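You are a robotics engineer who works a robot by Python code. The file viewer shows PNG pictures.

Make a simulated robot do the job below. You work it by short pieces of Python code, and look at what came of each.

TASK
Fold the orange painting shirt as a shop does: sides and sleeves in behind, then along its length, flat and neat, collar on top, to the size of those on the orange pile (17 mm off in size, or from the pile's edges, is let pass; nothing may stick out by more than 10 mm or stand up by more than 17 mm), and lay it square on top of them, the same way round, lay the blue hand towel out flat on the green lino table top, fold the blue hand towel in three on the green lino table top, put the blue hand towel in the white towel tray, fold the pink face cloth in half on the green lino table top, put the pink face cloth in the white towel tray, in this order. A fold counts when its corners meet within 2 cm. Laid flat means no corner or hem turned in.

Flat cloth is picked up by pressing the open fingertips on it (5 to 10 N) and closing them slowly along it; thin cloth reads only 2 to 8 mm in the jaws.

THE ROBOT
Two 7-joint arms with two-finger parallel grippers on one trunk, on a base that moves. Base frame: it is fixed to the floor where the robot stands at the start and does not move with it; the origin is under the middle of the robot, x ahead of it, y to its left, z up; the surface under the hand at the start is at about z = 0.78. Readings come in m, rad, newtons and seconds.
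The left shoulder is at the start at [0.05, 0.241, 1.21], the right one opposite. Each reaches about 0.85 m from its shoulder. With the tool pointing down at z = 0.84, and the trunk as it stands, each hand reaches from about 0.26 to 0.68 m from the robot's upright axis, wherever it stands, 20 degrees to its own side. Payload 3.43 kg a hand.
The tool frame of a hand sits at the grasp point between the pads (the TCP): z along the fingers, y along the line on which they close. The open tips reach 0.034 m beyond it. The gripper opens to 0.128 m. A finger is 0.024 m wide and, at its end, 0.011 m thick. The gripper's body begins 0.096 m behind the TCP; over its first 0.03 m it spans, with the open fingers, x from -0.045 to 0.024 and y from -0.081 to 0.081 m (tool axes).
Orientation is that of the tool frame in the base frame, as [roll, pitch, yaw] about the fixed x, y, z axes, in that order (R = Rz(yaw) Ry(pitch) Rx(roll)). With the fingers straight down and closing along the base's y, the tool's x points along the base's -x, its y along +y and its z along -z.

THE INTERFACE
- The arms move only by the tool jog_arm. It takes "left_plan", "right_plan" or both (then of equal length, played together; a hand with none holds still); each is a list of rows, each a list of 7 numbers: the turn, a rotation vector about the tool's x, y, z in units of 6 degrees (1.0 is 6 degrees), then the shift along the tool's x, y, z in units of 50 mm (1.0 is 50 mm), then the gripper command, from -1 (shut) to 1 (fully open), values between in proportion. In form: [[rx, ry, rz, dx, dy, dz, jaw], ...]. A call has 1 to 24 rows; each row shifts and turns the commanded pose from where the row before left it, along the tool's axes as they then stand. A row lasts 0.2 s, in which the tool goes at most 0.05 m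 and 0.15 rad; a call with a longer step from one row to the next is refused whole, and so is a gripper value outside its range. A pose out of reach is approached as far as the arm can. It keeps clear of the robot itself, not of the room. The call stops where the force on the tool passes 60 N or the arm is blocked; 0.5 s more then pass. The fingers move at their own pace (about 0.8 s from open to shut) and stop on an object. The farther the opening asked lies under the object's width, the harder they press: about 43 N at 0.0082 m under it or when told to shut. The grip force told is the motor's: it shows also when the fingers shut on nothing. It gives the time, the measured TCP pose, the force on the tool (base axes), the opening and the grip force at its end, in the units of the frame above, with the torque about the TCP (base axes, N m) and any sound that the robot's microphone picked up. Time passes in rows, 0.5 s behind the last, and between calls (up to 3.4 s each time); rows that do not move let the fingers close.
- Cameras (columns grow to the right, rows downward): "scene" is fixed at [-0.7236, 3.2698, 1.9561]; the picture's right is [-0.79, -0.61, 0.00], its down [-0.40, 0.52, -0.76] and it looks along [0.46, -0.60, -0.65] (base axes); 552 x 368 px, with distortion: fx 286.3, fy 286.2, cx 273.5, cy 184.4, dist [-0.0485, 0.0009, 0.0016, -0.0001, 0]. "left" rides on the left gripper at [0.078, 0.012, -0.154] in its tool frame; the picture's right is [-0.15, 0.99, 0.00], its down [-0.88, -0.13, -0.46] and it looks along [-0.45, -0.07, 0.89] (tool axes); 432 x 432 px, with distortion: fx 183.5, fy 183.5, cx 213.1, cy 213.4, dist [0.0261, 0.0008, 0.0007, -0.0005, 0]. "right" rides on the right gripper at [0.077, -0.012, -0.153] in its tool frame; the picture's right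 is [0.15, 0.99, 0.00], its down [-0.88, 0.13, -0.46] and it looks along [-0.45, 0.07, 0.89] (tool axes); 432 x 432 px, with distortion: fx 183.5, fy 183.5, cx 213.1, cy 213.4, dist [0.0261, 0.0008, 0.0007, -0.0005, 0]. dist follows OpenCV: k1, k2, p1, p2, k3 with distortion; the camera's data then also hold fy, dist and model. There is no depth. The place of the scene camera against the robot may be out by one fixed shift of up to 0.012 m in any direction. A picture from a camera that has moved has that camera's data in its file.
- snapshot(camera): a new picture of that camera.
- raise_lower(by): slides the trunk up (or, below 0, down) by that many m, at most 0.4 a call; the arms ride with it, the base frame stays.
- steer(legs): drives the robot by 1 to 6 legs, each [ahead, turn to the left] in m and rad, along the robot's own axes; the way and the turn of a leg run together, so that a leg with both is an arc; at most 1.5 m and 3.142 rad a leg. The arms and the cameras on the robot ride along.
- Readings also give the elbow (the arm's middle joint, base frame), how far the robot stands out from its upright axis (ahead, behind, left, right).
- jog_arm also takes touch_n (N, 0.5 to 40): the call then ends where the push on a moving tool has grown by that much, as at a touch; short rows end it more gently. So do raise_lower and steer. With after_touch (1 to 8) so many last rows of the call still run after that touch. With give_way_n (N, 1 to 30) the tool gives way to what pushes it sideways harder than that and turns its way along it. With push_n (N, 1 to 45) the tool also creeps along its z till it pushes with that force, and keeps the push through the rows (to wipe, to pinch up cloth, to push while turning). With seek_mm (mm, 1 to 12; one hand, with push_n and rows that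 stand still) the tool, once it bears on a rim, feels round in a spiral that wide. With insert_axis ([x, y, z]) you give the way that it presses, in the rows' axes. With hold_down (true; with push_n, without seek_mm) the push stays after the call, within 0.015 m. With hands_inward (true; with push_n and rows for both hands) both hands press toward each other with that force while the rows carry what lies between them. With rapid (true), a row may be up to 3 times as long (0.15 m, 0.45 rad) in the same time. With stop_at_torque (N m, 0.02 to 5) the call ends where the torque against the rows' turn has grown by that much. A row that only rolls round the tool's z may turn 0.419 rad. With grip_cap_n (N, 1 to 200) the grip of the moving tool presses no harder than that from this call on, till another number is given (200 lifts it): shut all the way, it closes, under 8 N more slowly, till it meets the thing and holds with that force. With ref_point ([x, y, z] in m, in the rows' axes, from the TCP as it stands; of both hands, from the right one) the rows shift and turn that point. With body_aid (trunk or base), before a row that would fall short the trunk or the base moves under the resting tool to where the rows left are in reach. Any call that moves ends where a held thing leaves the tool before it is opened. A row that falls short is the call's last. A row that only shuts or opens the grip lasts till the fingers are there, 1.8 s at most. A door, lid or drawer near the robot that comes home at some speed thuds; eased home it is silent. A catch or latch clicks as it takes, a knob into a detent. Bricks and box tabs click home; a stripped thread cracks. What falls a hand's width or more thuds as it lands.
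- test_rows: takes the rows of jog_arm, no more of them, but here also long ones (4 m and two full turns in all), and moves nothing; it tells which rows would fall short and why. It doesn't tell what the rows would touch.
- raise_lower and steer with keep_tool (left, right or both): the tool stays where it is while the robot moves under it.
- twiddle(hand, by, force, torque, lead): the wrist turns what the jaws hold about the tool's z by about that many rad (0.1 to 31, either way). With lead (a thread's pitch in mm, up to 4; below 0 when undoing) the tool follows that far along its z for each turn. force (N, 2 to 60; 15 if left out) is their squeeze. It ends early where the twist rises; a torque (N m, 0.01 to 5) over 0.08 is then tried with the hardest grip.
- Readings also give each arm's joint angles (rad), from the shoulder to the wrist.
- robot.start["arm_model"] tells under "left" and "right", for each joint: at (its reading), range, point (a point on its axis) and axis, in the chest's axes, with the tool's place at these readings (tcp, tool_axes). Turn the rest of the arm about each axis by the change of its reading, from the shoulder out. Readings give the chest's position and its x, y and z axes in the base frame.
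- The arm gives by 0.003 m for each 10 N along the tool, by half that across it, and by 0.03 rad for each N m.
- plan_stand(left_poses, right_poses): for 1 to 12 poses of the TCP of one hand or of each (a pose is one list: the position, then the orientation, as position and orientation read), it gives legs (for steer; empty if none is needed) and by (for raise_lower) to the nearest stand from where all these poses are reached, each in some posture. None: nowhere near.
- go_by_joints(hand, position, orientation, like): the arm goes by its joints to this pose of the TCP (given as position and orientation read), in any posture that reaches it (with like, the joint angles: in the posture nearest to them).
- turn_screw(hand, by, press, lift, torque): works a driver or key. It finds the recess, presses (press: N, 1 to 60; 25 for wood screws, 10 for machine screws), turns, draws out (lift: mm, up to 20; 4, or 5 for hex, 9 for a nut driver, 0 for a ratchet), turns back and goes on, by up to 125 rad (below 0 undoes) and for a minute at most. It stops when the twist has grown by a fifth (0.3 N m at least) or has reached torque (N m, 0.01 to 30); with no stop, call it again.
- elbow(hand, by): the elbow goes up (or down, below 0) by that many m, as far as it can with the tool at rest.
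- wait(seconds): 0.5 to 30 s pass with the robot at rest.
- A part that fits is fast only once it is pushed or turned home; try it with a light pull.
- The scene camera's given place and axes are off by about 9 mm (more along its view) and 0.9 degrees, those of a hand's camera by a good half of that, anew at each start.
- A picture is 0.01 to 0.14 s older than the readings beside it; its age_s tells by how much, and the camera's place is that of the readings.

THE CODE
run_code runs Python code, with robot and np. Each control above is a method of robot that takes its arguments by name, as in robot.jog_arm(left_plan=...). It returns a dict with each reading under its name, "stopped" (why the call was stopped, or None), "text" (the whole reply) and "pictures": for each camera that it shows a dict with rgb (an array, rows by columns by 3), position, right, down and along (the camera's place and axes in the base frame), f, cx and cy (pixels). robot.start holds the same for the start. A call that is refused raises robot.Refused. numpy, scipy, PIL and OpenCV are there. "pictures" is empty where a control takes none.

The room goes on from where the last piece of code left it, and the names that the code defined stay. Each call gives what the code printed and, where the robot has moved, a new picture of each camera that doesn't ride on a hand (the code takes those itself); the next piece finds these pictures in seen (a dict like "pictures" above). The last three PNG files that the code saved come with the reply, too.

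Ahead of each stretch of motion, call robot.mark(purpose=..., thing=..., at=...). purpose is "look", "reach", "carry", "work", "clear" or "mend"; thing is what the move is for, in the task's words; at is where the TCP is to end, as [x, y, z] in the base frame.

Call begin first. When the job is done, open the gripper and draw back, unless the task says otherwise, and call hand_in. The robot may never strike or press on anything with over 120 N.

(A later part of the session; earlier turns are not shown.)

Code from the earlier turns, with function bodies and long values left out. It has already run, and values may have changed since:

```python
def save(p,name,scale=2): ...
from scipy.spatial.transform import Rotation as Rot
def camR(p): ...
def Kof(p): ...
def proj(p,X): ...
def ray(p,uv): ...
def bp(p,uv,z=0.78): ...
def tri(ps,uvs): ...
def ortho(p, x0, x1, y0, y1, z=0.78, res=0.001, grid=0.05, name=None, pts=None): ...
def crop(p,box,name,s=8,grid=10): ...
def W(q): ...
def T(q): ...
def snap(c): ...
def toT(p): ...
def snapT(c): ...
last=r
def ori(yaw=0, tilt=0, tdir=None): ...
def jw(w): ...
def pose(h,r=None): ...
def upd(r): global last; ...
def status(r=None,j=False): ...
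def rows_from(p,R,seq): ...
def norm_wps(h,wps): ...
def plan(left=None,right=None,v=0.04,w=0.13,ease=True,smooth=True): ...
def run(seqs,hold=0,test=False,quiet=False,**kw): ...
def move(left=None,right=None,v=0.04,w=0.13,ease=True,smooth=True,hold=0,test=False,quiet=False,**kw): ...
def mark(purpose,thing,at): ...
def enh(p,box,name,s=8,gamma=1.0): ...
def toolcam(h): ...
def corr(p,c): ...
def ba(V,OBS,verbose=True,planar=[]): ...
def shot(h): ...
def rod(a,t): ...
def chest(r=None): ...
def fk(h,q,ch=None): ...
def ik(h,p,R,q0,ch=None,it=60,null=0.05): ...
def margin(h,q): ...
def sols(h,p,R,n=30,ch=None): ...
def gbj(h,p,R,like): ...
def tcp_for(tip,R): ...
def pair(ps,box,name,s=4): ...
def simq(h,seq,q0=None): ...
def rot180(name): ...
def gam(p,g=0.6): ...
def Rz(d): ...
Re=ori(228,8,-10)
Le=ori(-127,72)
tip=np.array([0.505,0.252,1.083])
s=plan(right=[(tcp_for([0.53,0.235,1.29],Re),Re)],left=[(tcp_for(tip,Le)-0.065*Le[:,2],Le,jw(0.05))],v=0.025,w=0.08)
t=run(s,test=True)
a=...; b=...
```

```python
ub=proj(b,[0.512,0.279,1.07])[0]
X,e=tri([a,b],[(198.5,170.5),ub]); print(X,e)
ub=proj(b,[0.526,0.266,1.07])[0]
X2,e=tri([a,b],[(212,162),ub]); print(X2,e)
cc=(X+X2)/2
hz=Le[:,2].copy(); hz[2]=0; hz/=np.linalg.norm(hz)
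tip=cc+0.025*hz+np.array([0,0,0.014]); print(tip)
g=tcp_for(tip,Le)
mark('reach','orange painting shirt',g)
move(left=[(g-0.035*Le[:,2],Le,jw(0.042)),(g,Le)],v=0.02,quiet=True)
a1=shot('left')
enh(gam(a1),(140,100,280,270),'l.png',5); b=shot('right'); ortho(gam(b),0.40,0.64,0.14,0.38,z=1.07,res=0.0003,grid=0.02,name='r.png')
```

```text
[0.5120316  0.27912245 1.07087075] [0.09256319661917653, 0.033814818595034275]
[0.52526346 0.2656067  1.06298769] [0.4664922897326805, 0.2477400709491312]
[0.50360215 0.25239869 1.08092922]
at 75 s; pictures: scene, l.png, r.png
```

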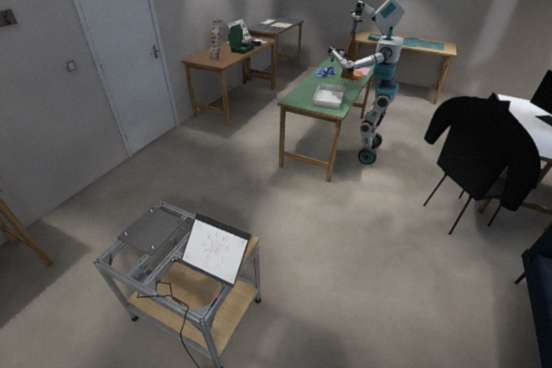

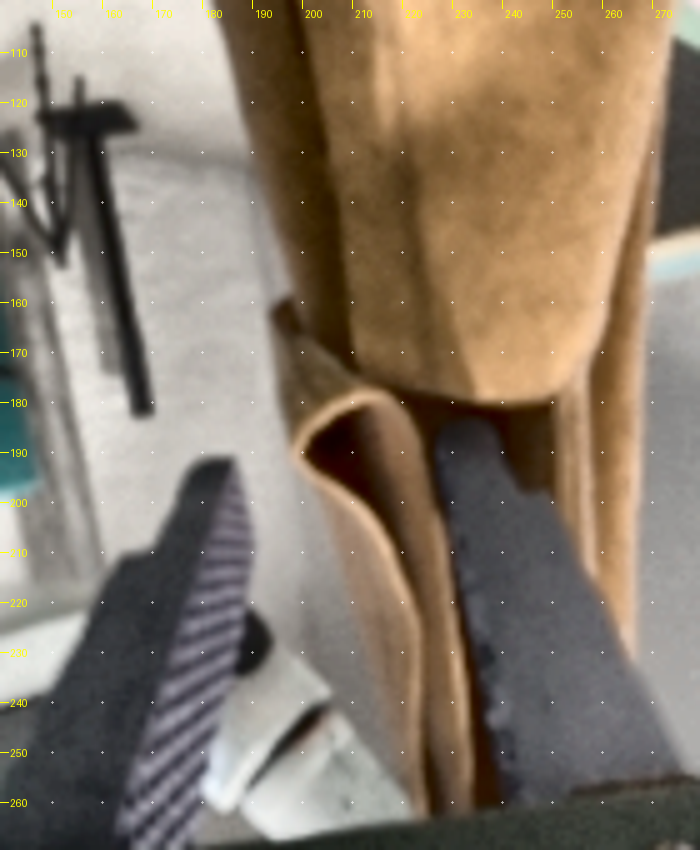

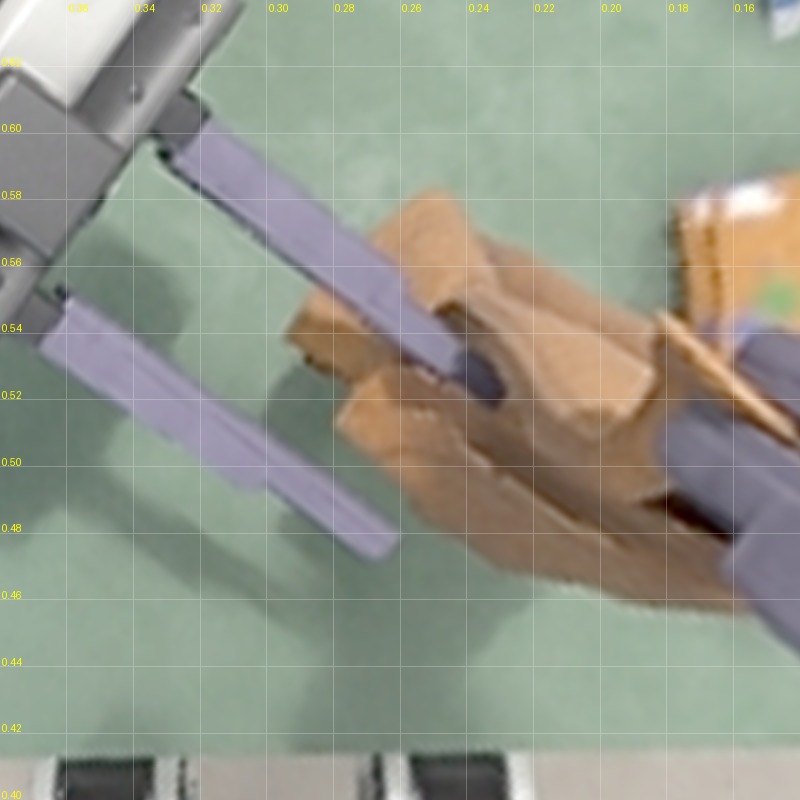

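```python
move(left=[(None,None,-1)],hold=1)
def tipof(h):
    p,R=pose(h); return p+0.034*R[:,2]
def Ry(d): return Rot.from_euler('y',d,degrees=True).as_matrix()
def Rx(d): return Rot.from_euler('x',d,degrees=True).as_matrix()
Lf=Ry(-20)@ori(-90,15); Rf=Ry(-20)@ori(90,15)
Lm=ori(-105,45); Rm=Ry(-12)@ori(160,5)
s=plan(left=[(tcp_for([0.56,0.345,1.14],Lm),Lm),(tcp_for([0.64,0.395,1.25],Lf),Lf)],right=[(tcp_for([0.57,0.205,1.275],Rm),Rm),(tcp_for([0.64,0.19,1.25],Rf),Rf)],v=0.03)
for h in s: print(simq(h,s[h]))
print([round(np.linalg.norm(x[0]+0.034*x[1][:,2]-y[0]-0.034*y[1][:,2]),3) for x,y in zip(s['left'],s['right'])])
t=run(s,test=True)
if 'short' not in t['text'] and last['left_gripper_width']>0.0015:
    mark('work','orange painting shirt',tcp_for([0.64,0.395,1.25],Lf))
    run(s,hold=4)
    a=shot('left');b=shot('right'); save(gam(b),'r.png'); save(gam(a),'l.png'); sc=snapT('scene'); crop(gam(sc),(315,15,375,90),'s.png',12)
```

```text
left p [0.5234 0.2787 1.0912] z [-0.57 -0.76 -0.31] y [ 0.8 -0.6  0. ] F [-5.1  4.5  1.6] w 0.0026 f 43.0 
right p [0.5248 0.2356 1.3235] z [ 0.14 -0.03 -0.99] y [ 0.73 -0.67  0.12] F [2.4 0.5 1.6] w 0.0026 f 42.7 
t 75.8 stopped None chest [0.105 0.276 1.21 ]
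  | left joints allow a turn about the tool's z of: [1.745, -4.538]
(array([ 2.07,  0.54, -1.38,  1.39,  1.83, -1.65, -0.69]), np.float64(0.0), np.float64(0.35), array([0.39, 0.67, 1.34]))
(array([ 2.24,  0.53, -1.63,  1.41,  1.98, -1.52, -0.66]), np.float64(0.0), np.float64(0.08), array([ 0.38, -0.1 ,  1.38]))
[np.float64(0.21), np.float64(0.206), np.float64(0.203), np.float64(0.201), np.float64(0.199), np.float64(0.198), np.float64(0.197), np.float64(0.196), np.float64(0.195), np.float64(0.195), np.float64(0.193), np.float64(0.192), np.float64(0.192), np.float64(0.192), np.float64(0.193), np.float64(0.194), np.float64(0.197), np.float64(0.199), np.float64(0.203), np.float64(0.205)]
TEST 20 every row is in reach
left p [0.6297 0.4029 1.2803] z [ 0.33 -0.26 -0.91] y [0.94 0.   0.34] F [-1.   0.8  0.2] w 0.0025 f 42.9 
right p [0.6291 0.1817 1.2807] z [ 0.33  0.26 -0.91] y [-0.94 -0.   -0.34] F [-0.2 -0.3  1.4] w 0.0026 f 43.1 
t 81.3 stopped None chest [0.105 0.276 1.21 ]
  | left joints allow a turn about the tool's z of: [2.269, -3.665] | right joints allow a turn about the tool's z of: [4.014, -2.269]
at 83 s; pictures: scene, r.png, l.png, s.png
```

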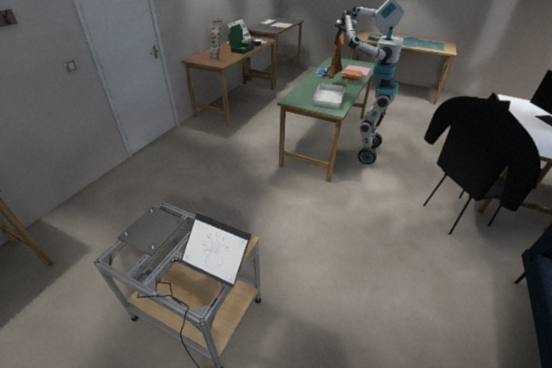

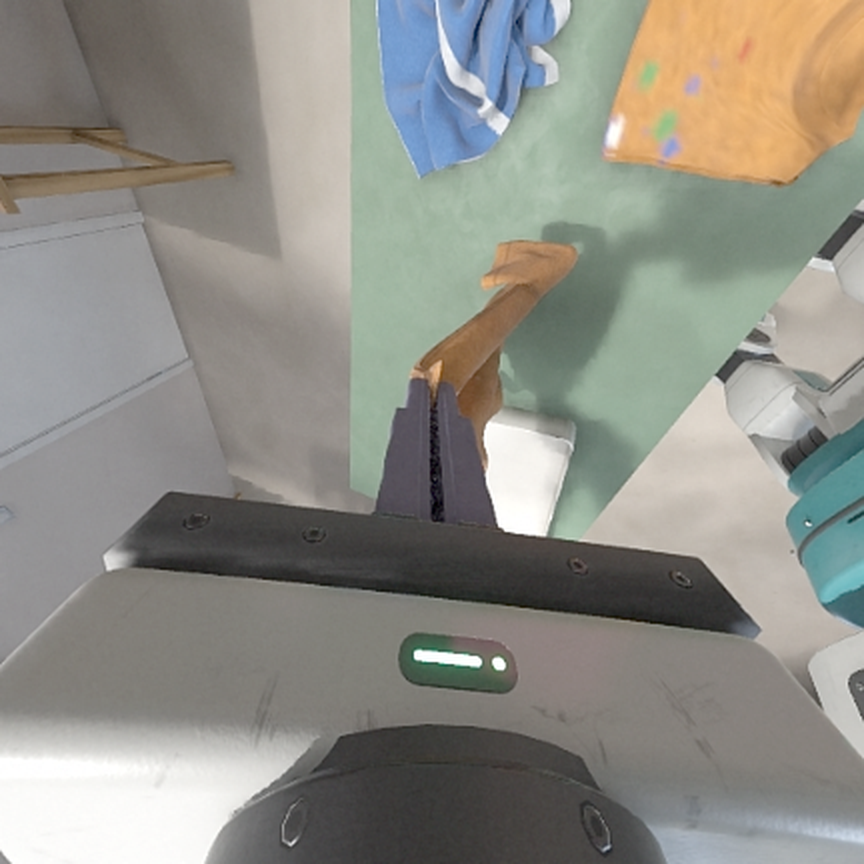

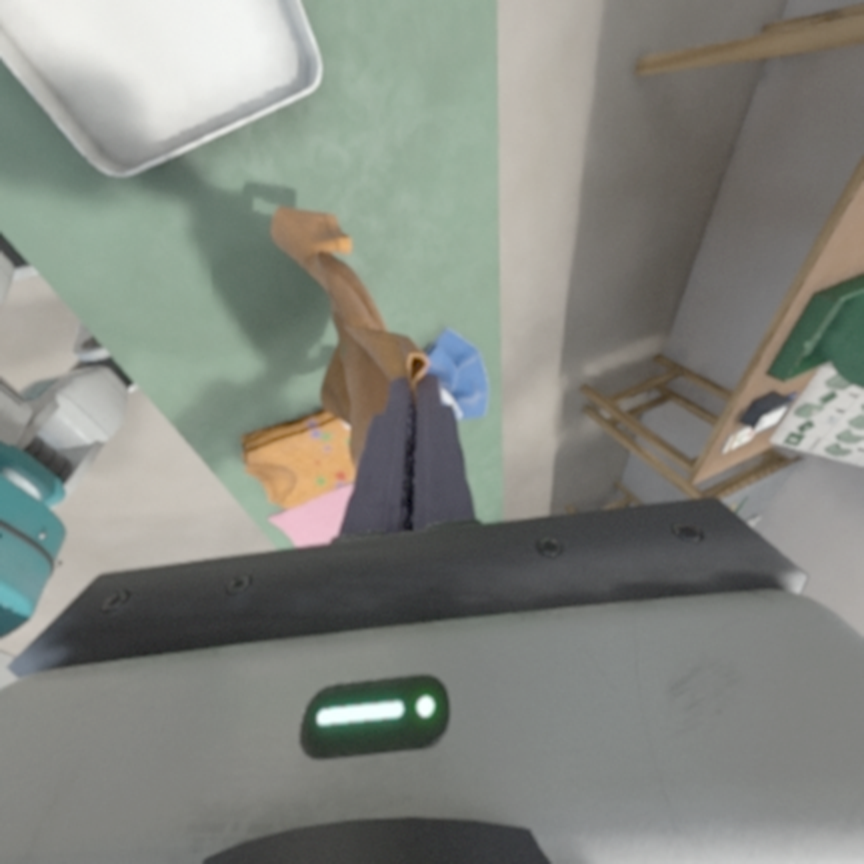

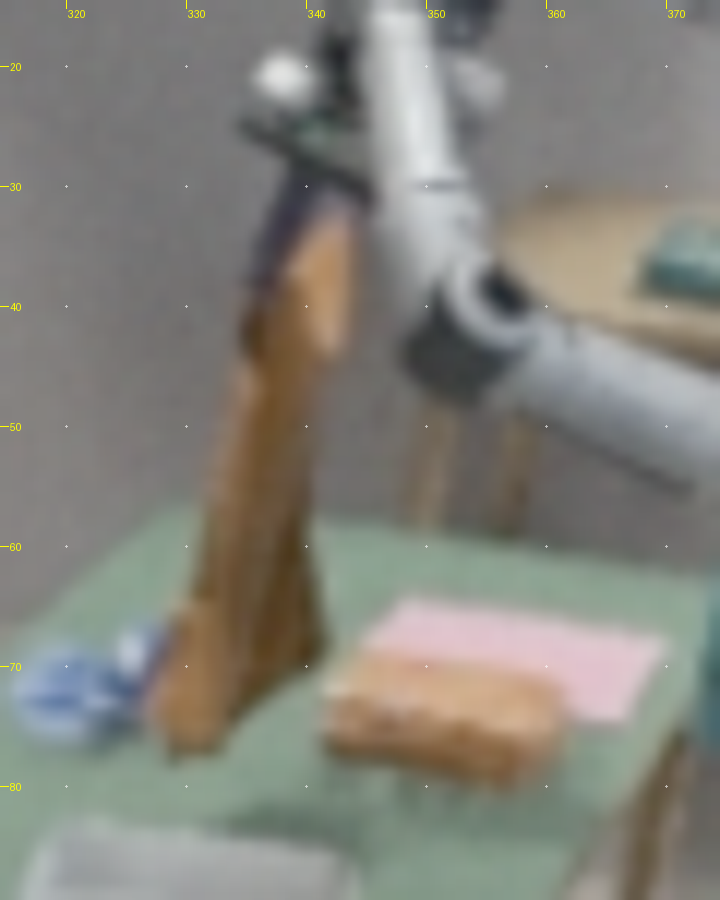

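```python
vc=0.295; hw=0.110
def hem(u,z,fw,inw,hw=hw):
    Ls=Ry(-fw)@ori(-90,inw); Rs=Ry(-fw)@ori(90,inw)
    return (tcp_for([u,vc+hw,z],Ls),Ls),(tcp_for([u,vc-hw,z],Rs),Rs)
w0=hem(0.85,1.215,42,10)
s=plan(left=[w0[0]],right=[w0[1]],v=0.03)
for h in s: print(simq(h,s[h]))
run(s,test=True)
ws=[w0,hem(0.72,1.12,35,10),hem(0.55,0.93,28,15),hem(0.46,0.83,25,18),hem(0.42,0.797,25,18)]
s=plan(left=[w[0] for w in ws],right=[w[1] for w in ws],v=0.03)
for h in s: print(simq(h,s[h]))
run(s,test=True)
```

```text
(array([ 1.86,  0.31, -1.39,  0.92,  1.37, -1.25, -1.02]), np.float64(0.0), np.float64(0.27), array([0.44, 0.6 , 1.3 ]))
(array([ 2.01,  0.3 , -1.71,  0.96,  1.6 , -1.12, -0.92]), np.float64(0.0), np.float64(0.56), array([ 0.44, -0.03,  1.34]))
TEST 8 every row is in reach
(array([ 0.86,  1.05, -1.71,  2.45,  0.31, -1.07, -0.01]), np.float64(0.0), np.float64(0.06), array([0.27, 0.78, 1.09]))
(array([ 0.95,  0.91, -1.83,  2.45,  0.26, -1.18,  0.17]), np.float64(0.0), np.float64(0.06), array([ 0.33, -0.19,  1.09]))
TEST 29 every row is in reach
at 83 s; pictures: scene
```

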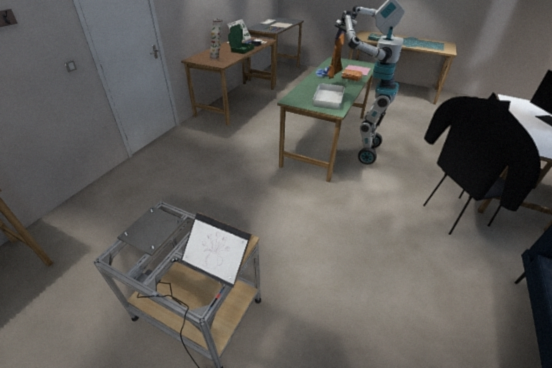

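```python
mark('work','orange painting shirt',w0[0][0])
move(left=[w0[0]],right=[w0[1]],v=0.03,hold=4)
a=shot('left');b=shot('right'); save(gam(b),'r.png'); save(gam(a),'l.png'); sc=snapT('scene'); crop(gam(sc),(300,15,375,90),'s.png',12)
```

```text
left p [0.8277 0.4107 1.2399] z [ 0.66 -0.17 -0.73] y [ 0.74 -0.01  0.67] F [-3.1  1.3  1.8] w 0.0025 f 43.1 
right p [0.8271 0.1792 1.2397] z [ 0.66  0.17 -0.73] y [-0.74 -0.   -0.67] F [4.1 0.5 1. ] w 0.0026 f 43.2 
t 86.0 stopped None chest [0.105 0.276 1.21 ]
  | left joints allow a turn about the tool's z of: [1.92, -4.189] | right joints allow a turn about the tool's z of: [4.014, -2.094]
at 88 s; pictures: scene, r.png, l.png, s.png
```

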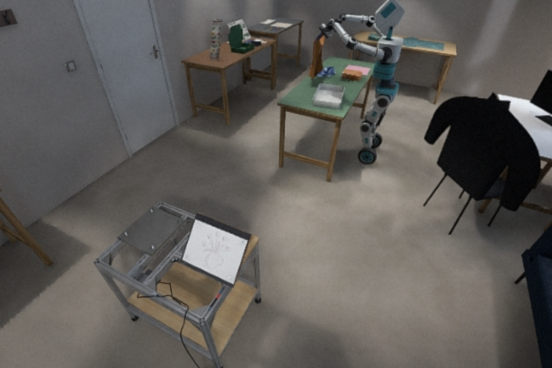

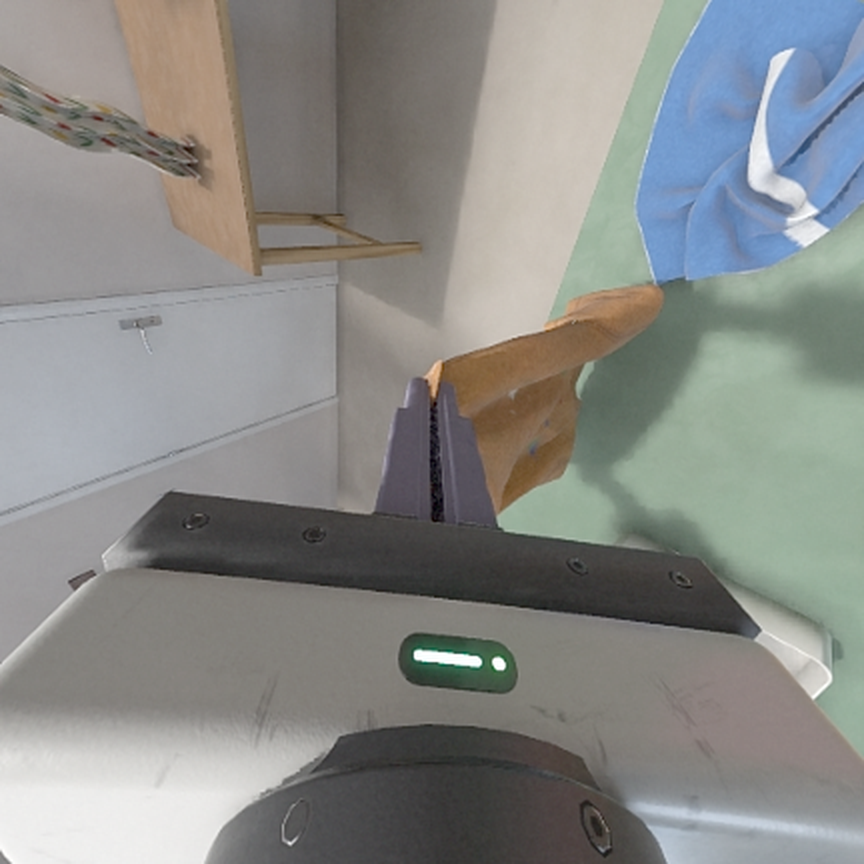

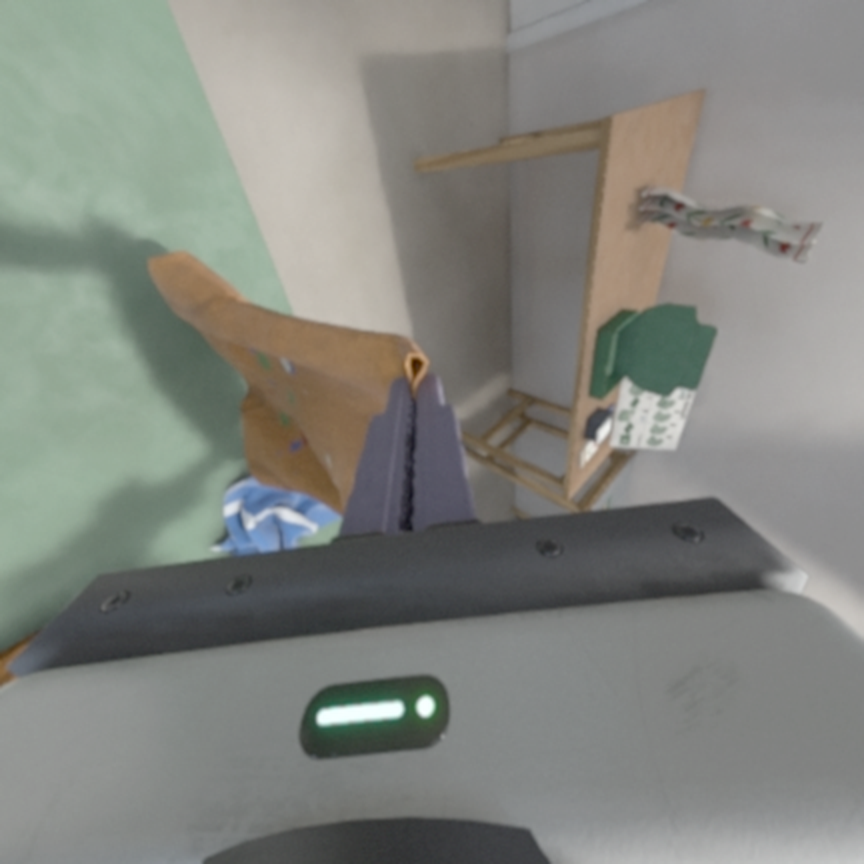

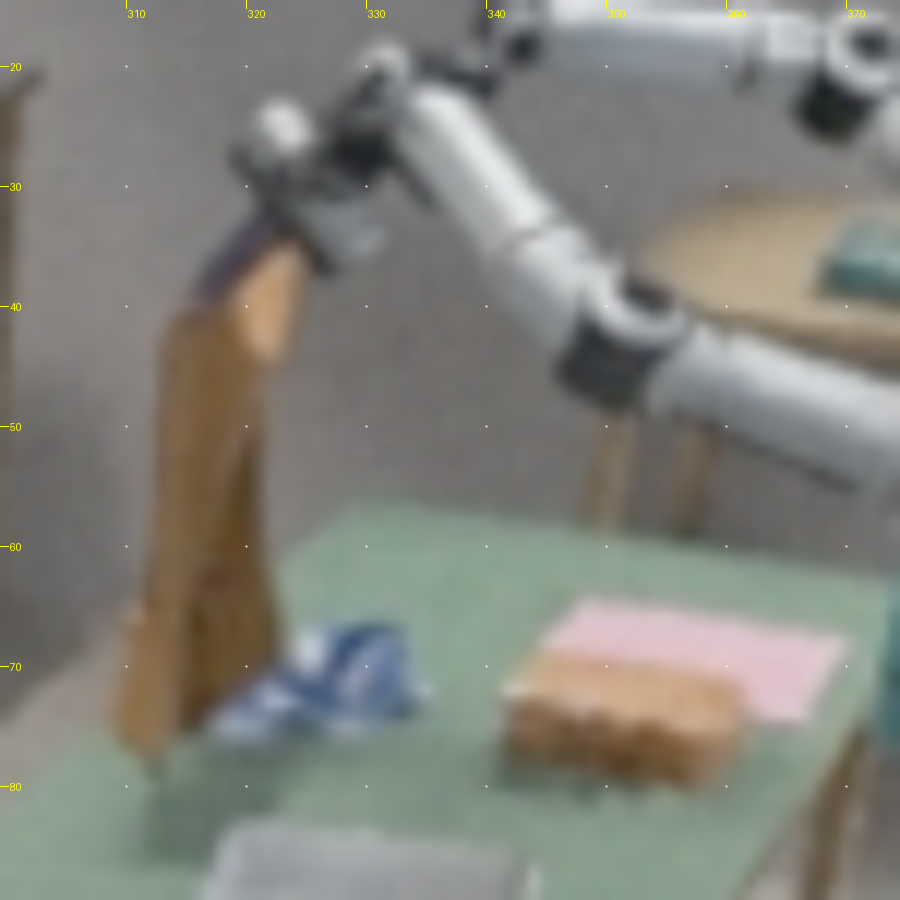

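```python
hw=0.123
w0=hem(0.85,1.215,42,5,hw)
move(left=[w0[0]],right=[w0[1]],v=0.008,hold=3)
a=shot('left');b=shot('right'); enh(gam(b),(180,120,345,275),'r.png',6); enh(gam(a),(60,110,240,275),'l.png',6); sc=snapT('scene'); crop(gam(sc),(300,15,375,90),'s.png',12)
print(tri([a,sc],[(75,131),(312.5,79)]))
```

```text
left p [0.8266 0.4212 1.2406] z [ 0.67 -0.09 -0.74] y [0.74 0.   0.67] F [-2.5  1.3  1.9] w 0.0025 f 43.2 
right p [0.8276 0.1682 1.2408] z [ 0.67  0.09 -0.74] y [-0.74  0.   -0.67] F [3.  1.7 2. ] w 0.0026 f 43.4 
t 90.7 stopped None chest [0.105 0.276 1.21 ]
  | left joints allow a turn about the tool's z of: [1.92, -4.538] | right joints allow a turn about the tool's z of: [4.014, -2.094]
(array([0.84875033, 0.49555563, 0.84560053]), [15.817441545557559, 3.034883866744977])
at 93 s; pictures: scene, r.png, l.png, s.png
```

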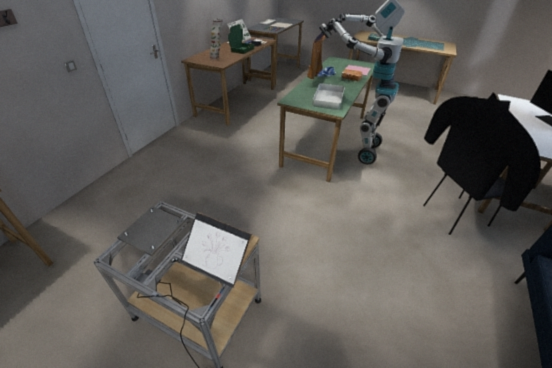

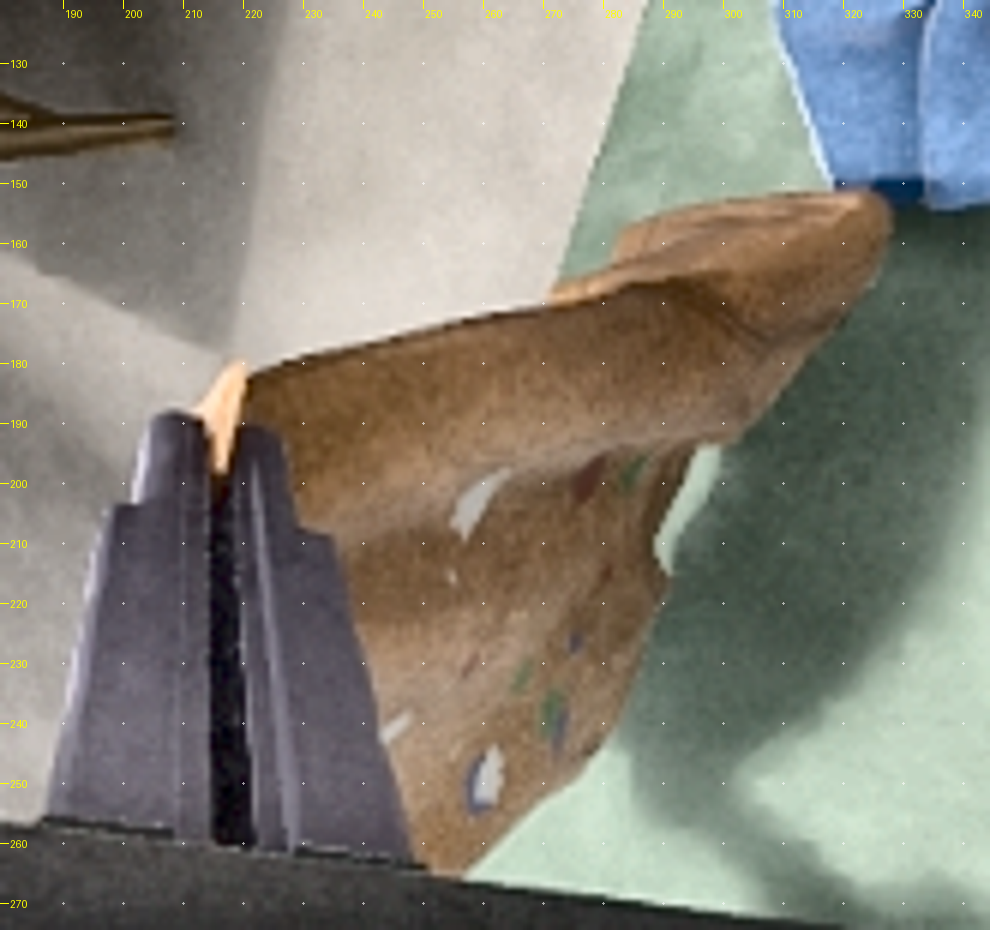

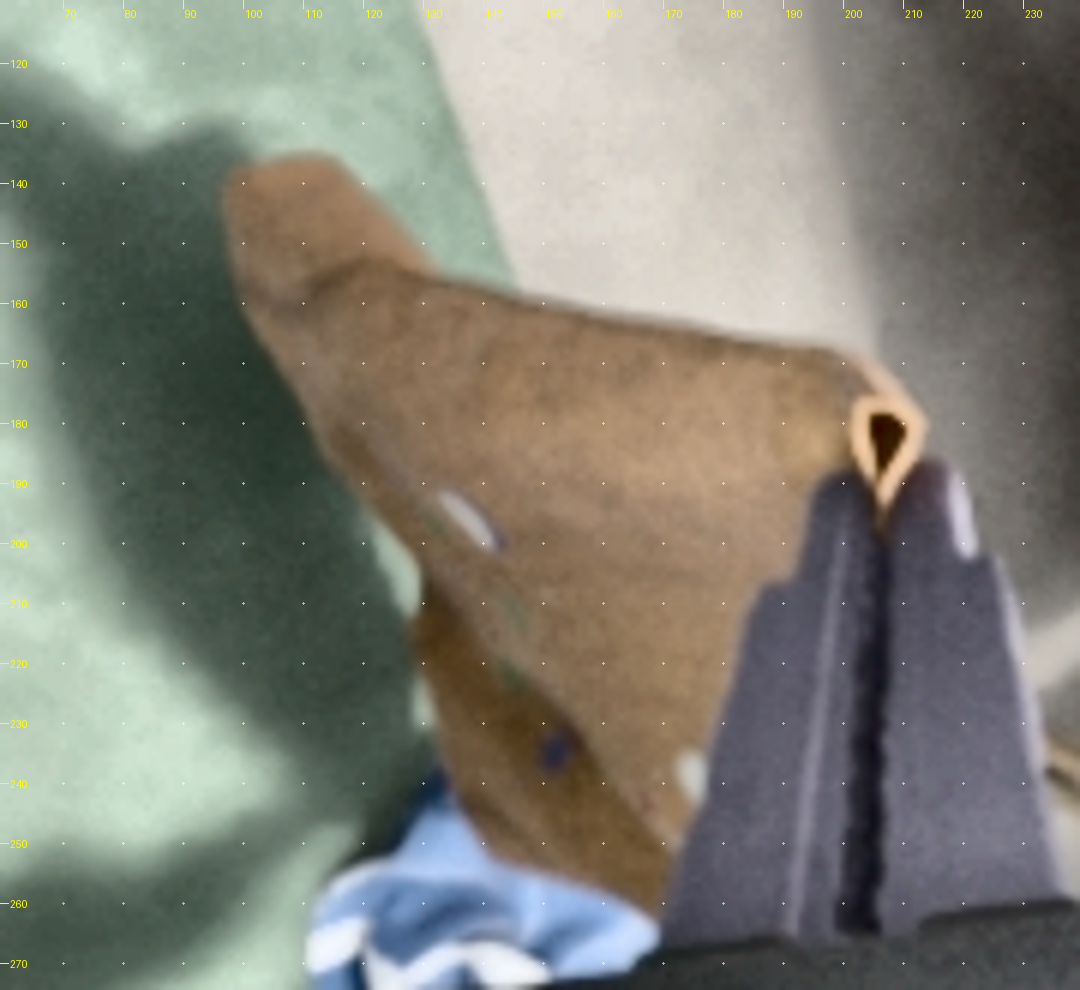

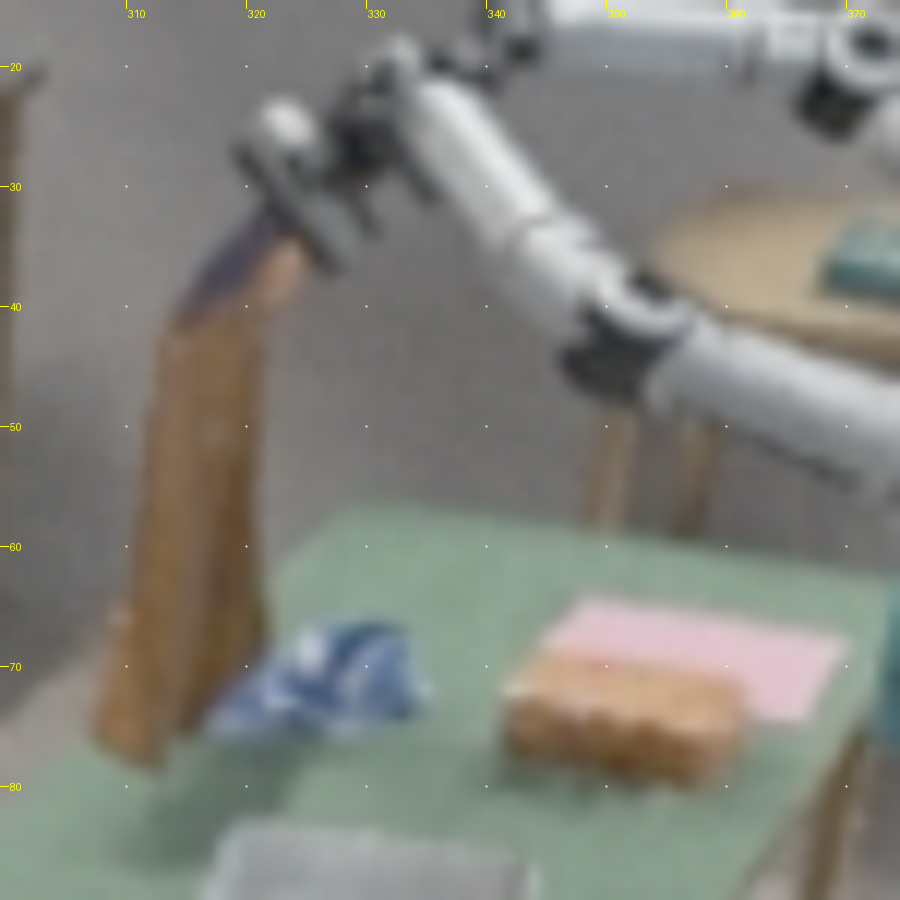

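```python
vc=0.30; hw=0.1245
ws=[hem(0.845,1.175,42,5,hw),hem(0.80,1.125,40,6,hw),hem(0.60,0.94,32,10,hw),hem(0.47,0.828,26,15,hw),hem(0.42,0.797,25,16,hw)]
s=plan(left=[w[0] for w in ws],right=[w[1] for w in ws],v=0.028)
t=run(s,test=True)
if 'short' not in t['text']:
    mark('work','orange painting shirt',ws[-1][0][0])
    run(s)
    a=shot('left');b=shot('right'); save(b,'r.png'); save(a,'l.png'); sc=snapT('scene'); crop(gam(sc),(300,40,375,110),'s.png',12)
```

```text
TEST 23 every row is in reach
left p [0.4053 0.4347 0.8274] z [ 0.4  -0.27 -0.87] y [ 0.91 -0.    0.42] F [-2.8 -0.8  2.3] w 0.0025 f 42.9 
right p [0.4068 0.1654 0.8256] z [ 0.41  0.27 -0.87] y [-0.91 -0.   -0.42] F [2.  0.9 1.5] w 0.0026 f 43.3 
t 98.6 stopped None chest [0.105 0.276 1.21 ]
  | left joints allow a turn about the tool's z of: [3.491, -4.538] | right joints allow a turn about the tool's z of: [4.363, -3.84]
at 99 s; pictures: scene, r.png, l.png, s.png
```

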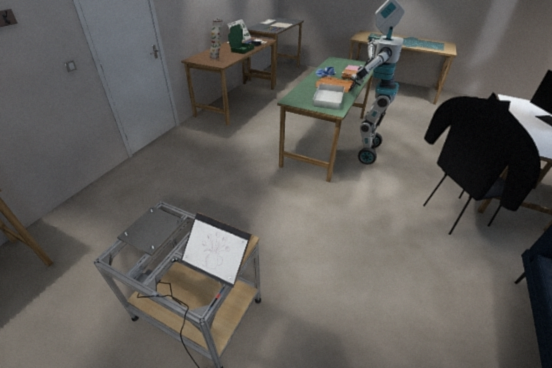

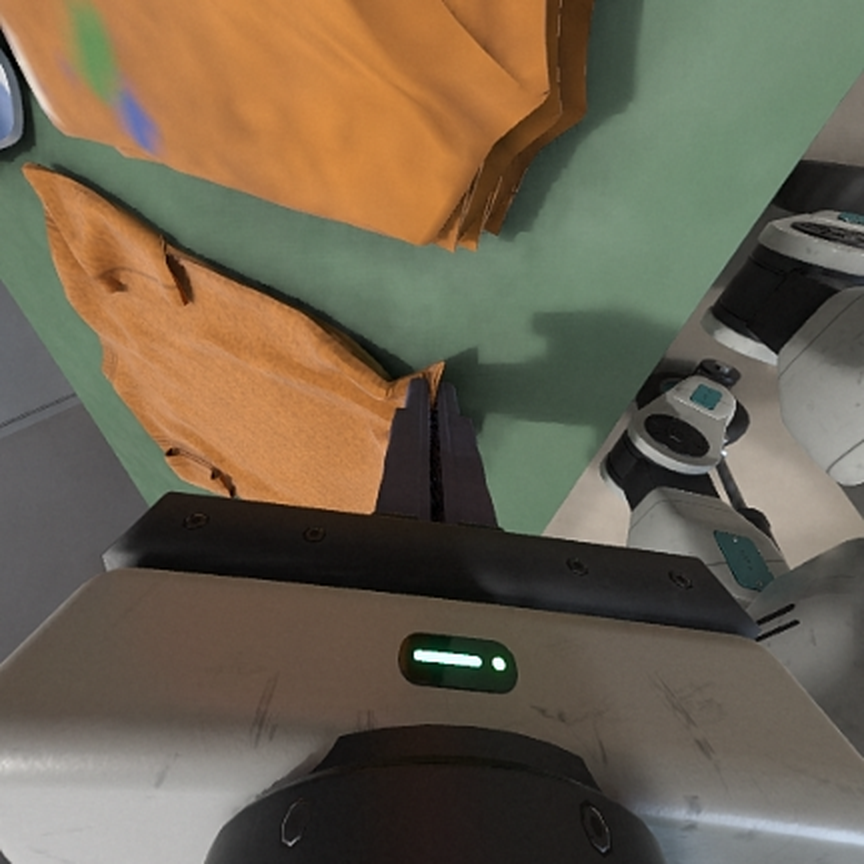

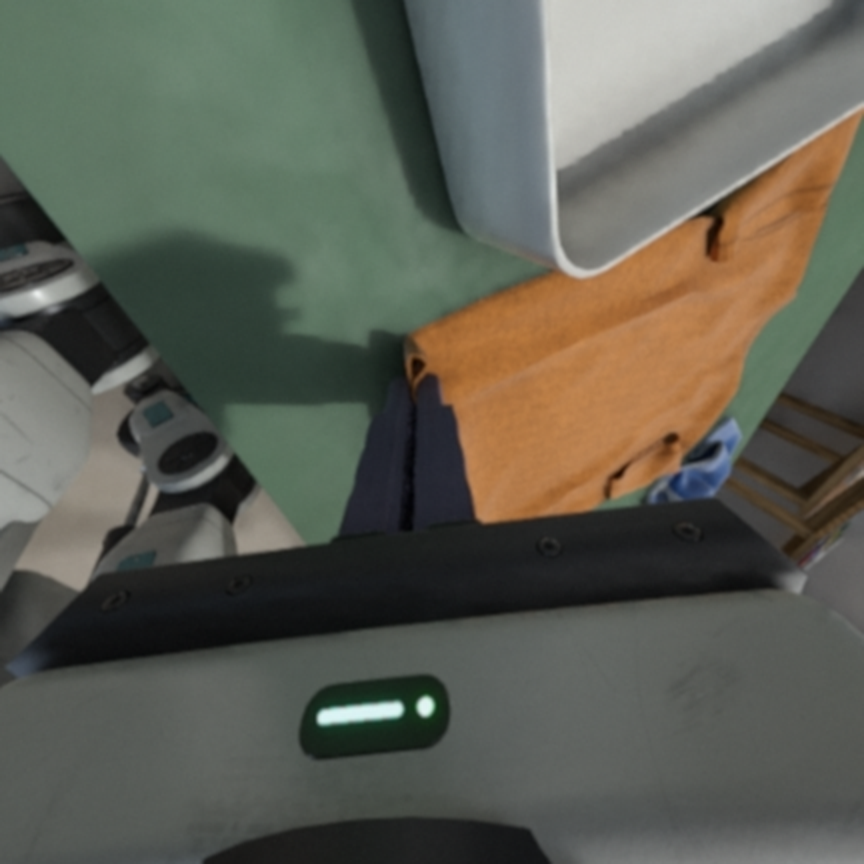

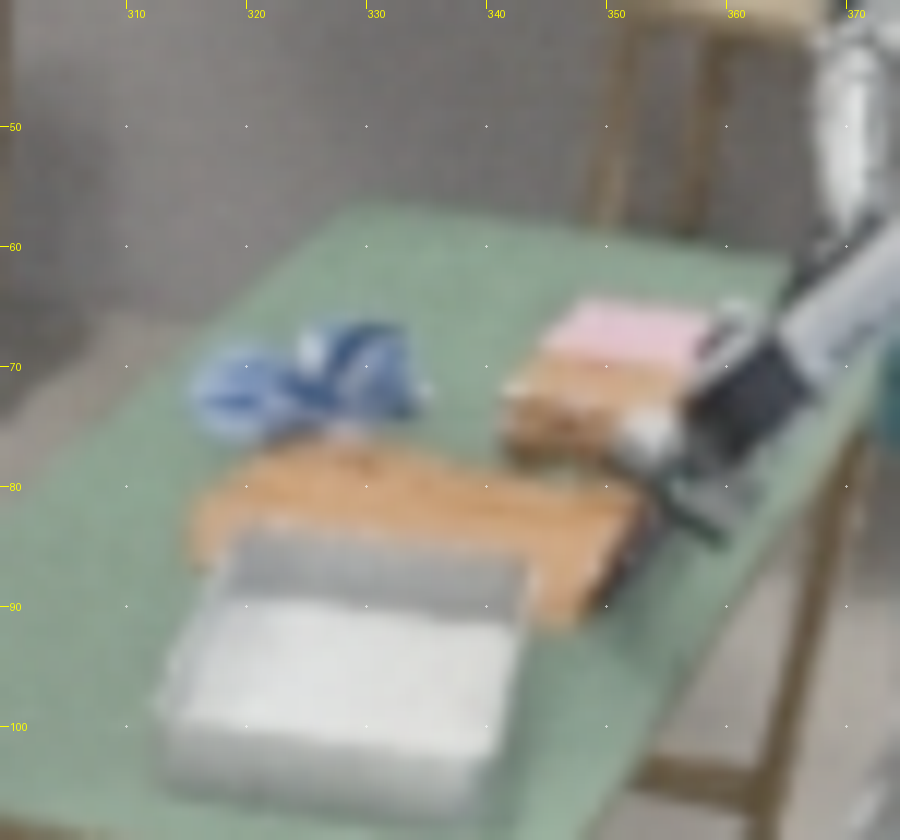

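```python
a=shot('left');b=shot('right')
ortho(b,0.34,0.90,0.02,0.58,z=0.785,res=0.0006,grid=0.05,name='r.png')
ortho(a,0.34,0.90,0.02,0.58,z=0.785,res=0.0006,grid=0.05,name='l.png')
enh(b,(5,70,230,260),'s.png',5)
```

```text
at 99 s; pictures: r.png, l.png, s.png
```

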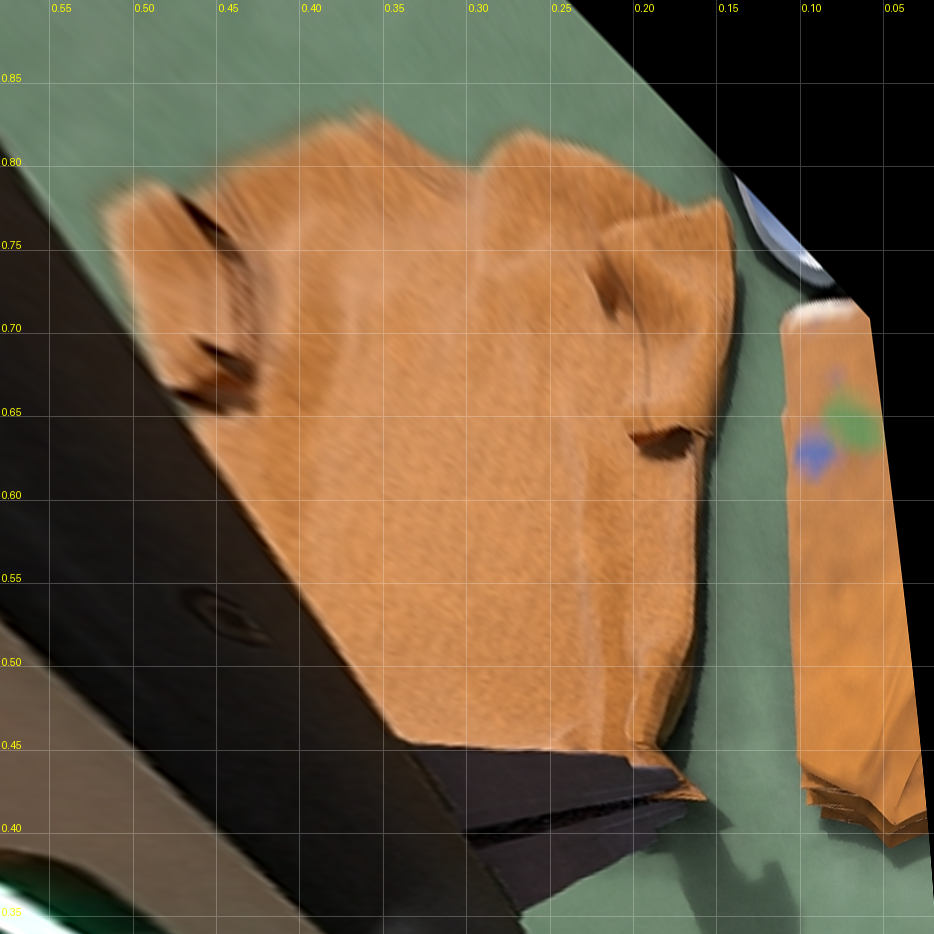

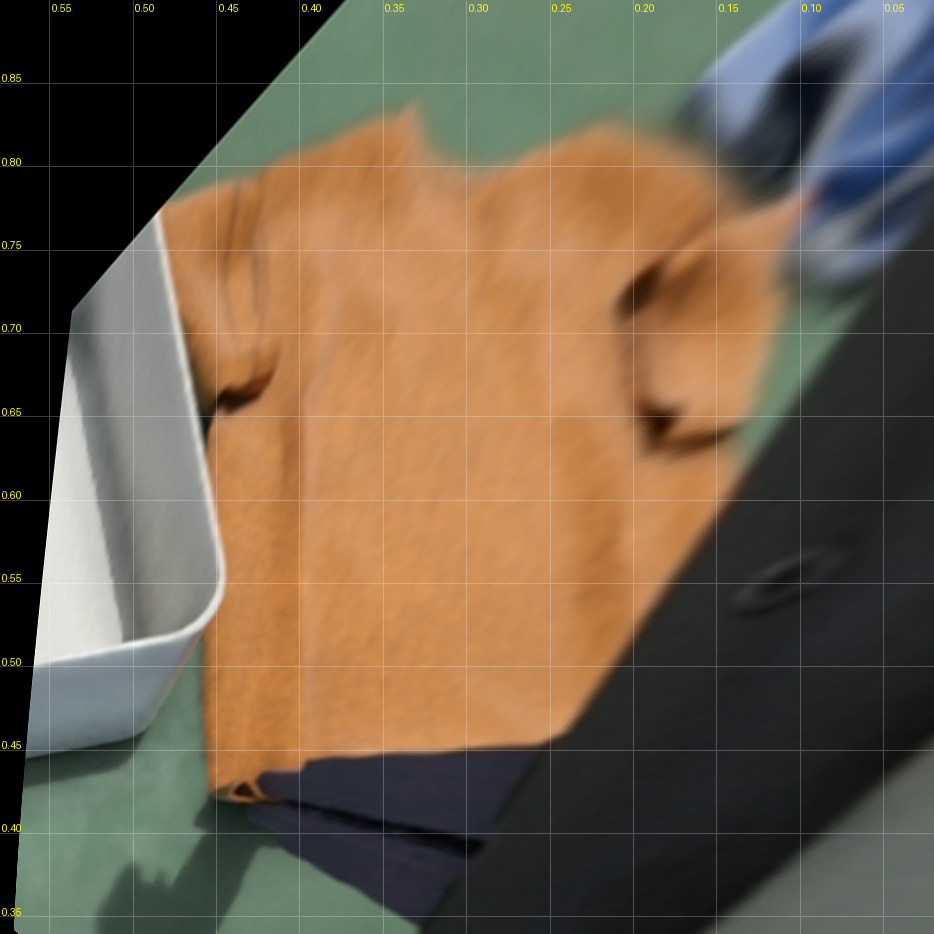

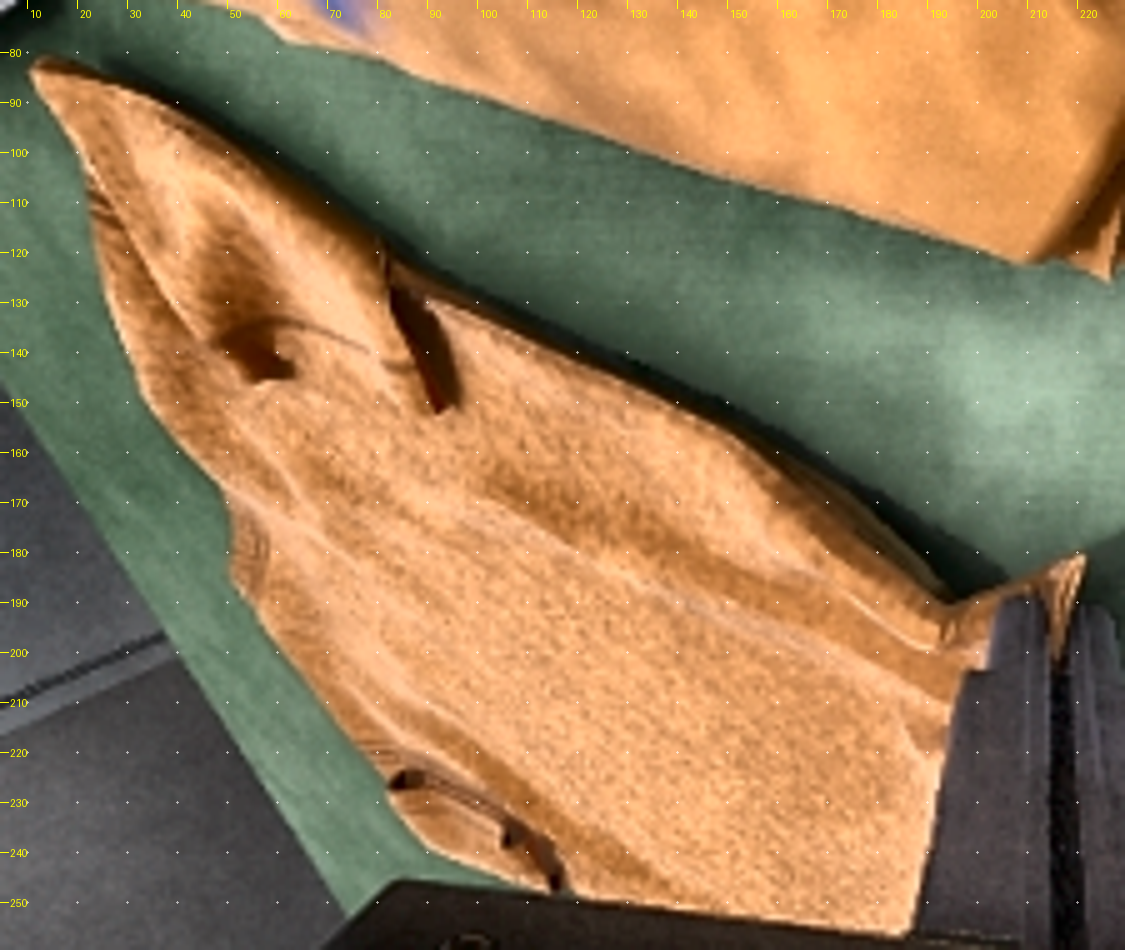

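```python
pl,Rl=pose('left'); pr,Rr=pose('right')
o=jw(0.026)
mark('clear','orange painting shirt',pl+[0,0,0.1])
move(left=[(None,None,o)],right=[(None,None,o)],quiet=True)
Lv=ori(-10,12); Rv=ori(10,12)
s=plan(left=[(pl+[-0.012,0,0.03],Rl),(pl+[0.01,0.01,0.10],ori(-70,10)),([0.60,0.43,1.0],Lv,jw(0.128))],right=[(pr+[-0.012,0,0.03],Rr),(pr+[0.01,-0.01,0.10],ori(70,10)),([0.56,0.17,1.0],Rv,jw(0.128))],v=0.03)
for h in s: print(simq(h,s[h]))
t=run(s,test=True)
if 'short' not in t['text']:
    run(s)
    a=shot('left');b=shot('right')
    ortho(b,0.34,0.90,0.02,0.58,z=0.785,res=0.0006,grid=0.05,name='r.png')
    ortho(a,0.34,0.90,0.02,0.58,z=0.785,res=0.0006,grid=0.05,name='l.png')
    save(b,'s.png')
```

```text
(array([ 1.55,  0.66, -1.48,  1.8 ,  1.41, -1.53,  0.94]), np.float64(0.0394), np.float64(0.0), array([0.4 , 0.7 , 1.21]))
(array([ 1.66,  0.64, -1.61,  1.96,  1.45, -1.48,  1.18]), np.float64(0.031), np.float64(0.0), array([ 0.42, -0.13,  1.23]))
TEST 15 left hand would fall short: row 1, 2, 3 (row 1: joint 4 at its end (1 is at the shoulder); short by 0.005 m and 0.0 rad; another posture of the arm reaches the last pose; with body_aid the robot looks for a place from which the rows are in reach)
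right hand would fall short: row 2, 3 (row 2: joint 4 at its end (1 is at the shoulder); short by 0.024 m and 0.052 rad; another posture of the arm reaches the last pose; with body_aid the robot looks for a place from which the rows are in reach)
at 100 s; pictures: scene
```

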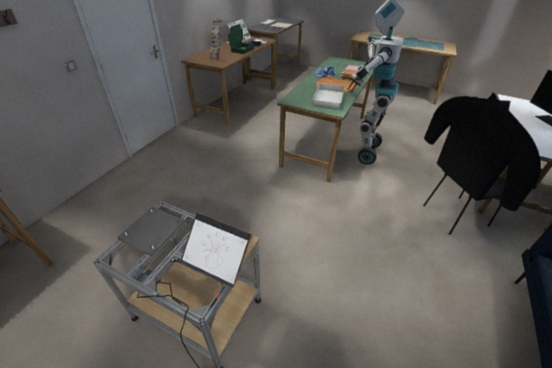

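```python
tl,tr=tipof('left'),tipof('right')
L1=Ry(-10)@ori(-90,10); R1=Ry(-10)@ori(90,10)
s=plan(left=[(tcp_for(tl+[-0.015,0,0.035],L1),L1),(tcp_for(tl+[0.02,0.005,0.10],ori(-65,0)),ori(-65,0)),([0.60,0.43,1.0],Lv,jw(0.128))],right=[(tcp_for(tr+[-0.015,0,0.035],R1),R1),(tcp_for(tr+[0.02,-0.005,0.10],ori(65,0)),ori(65,0)),([0.56,0.17,1.0],Rv,jw(0.128))],v=0.03)
for h in s: print(simq(h,s[h]))
t=run(s,test=True)
if 'short' not in t['text']:
    run(s)
    a=shot('left');b=shot('right')
    ortho(b,0.34,0.90,0.02,0.58,z=0.785,res=0.0006,grid=0.05,name='r.png')
    ortho(a,0.34,0.90,0.02,0.58,z=0.785,res=0.0006,grid=0.05,name='l.png')
    save(b,'s.png')
```

```text
(array([ 1.61,  0.66, -1.55,  1.8 ,  1.44, -1.48,  0.95]), np.float64(0.0), np.float64(0.03), array([0.4 , 0.7 , 1.22]))
(array([ 1.71,  0.63, -1.66,  1.96,  1.48, -1.44,  1.18]), np.float64(0.0), np.float64(0.04), array([ 0.42, -0.13,  1.24]))
TEST 15 every row is in reach
left p [0.5996 0.4314 1.0014] z [ 0.21 -0.03 -0.98] y [0.16 0.99 0.  ] F [-1.5  0.9  0.3] w 0.1281 f 0.0 
right p [0.5608 0.1697 1.0005] z [ 0.2   0.04 -0.98] y [-0.17  0.99  0.  ] F [-0.3  0.2  0.6] w 0.1278 f 0.0 
t 103.1 stopped None chest [0.105 0.276 1.212]
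  | left joints allow a turn about the tool's z of: [3.84, -2.269] | right joints allow a turn about the tool's z of: [1.745, -4.189]
at 103 s; pictures: scene, r.png, l.png, s.png
```

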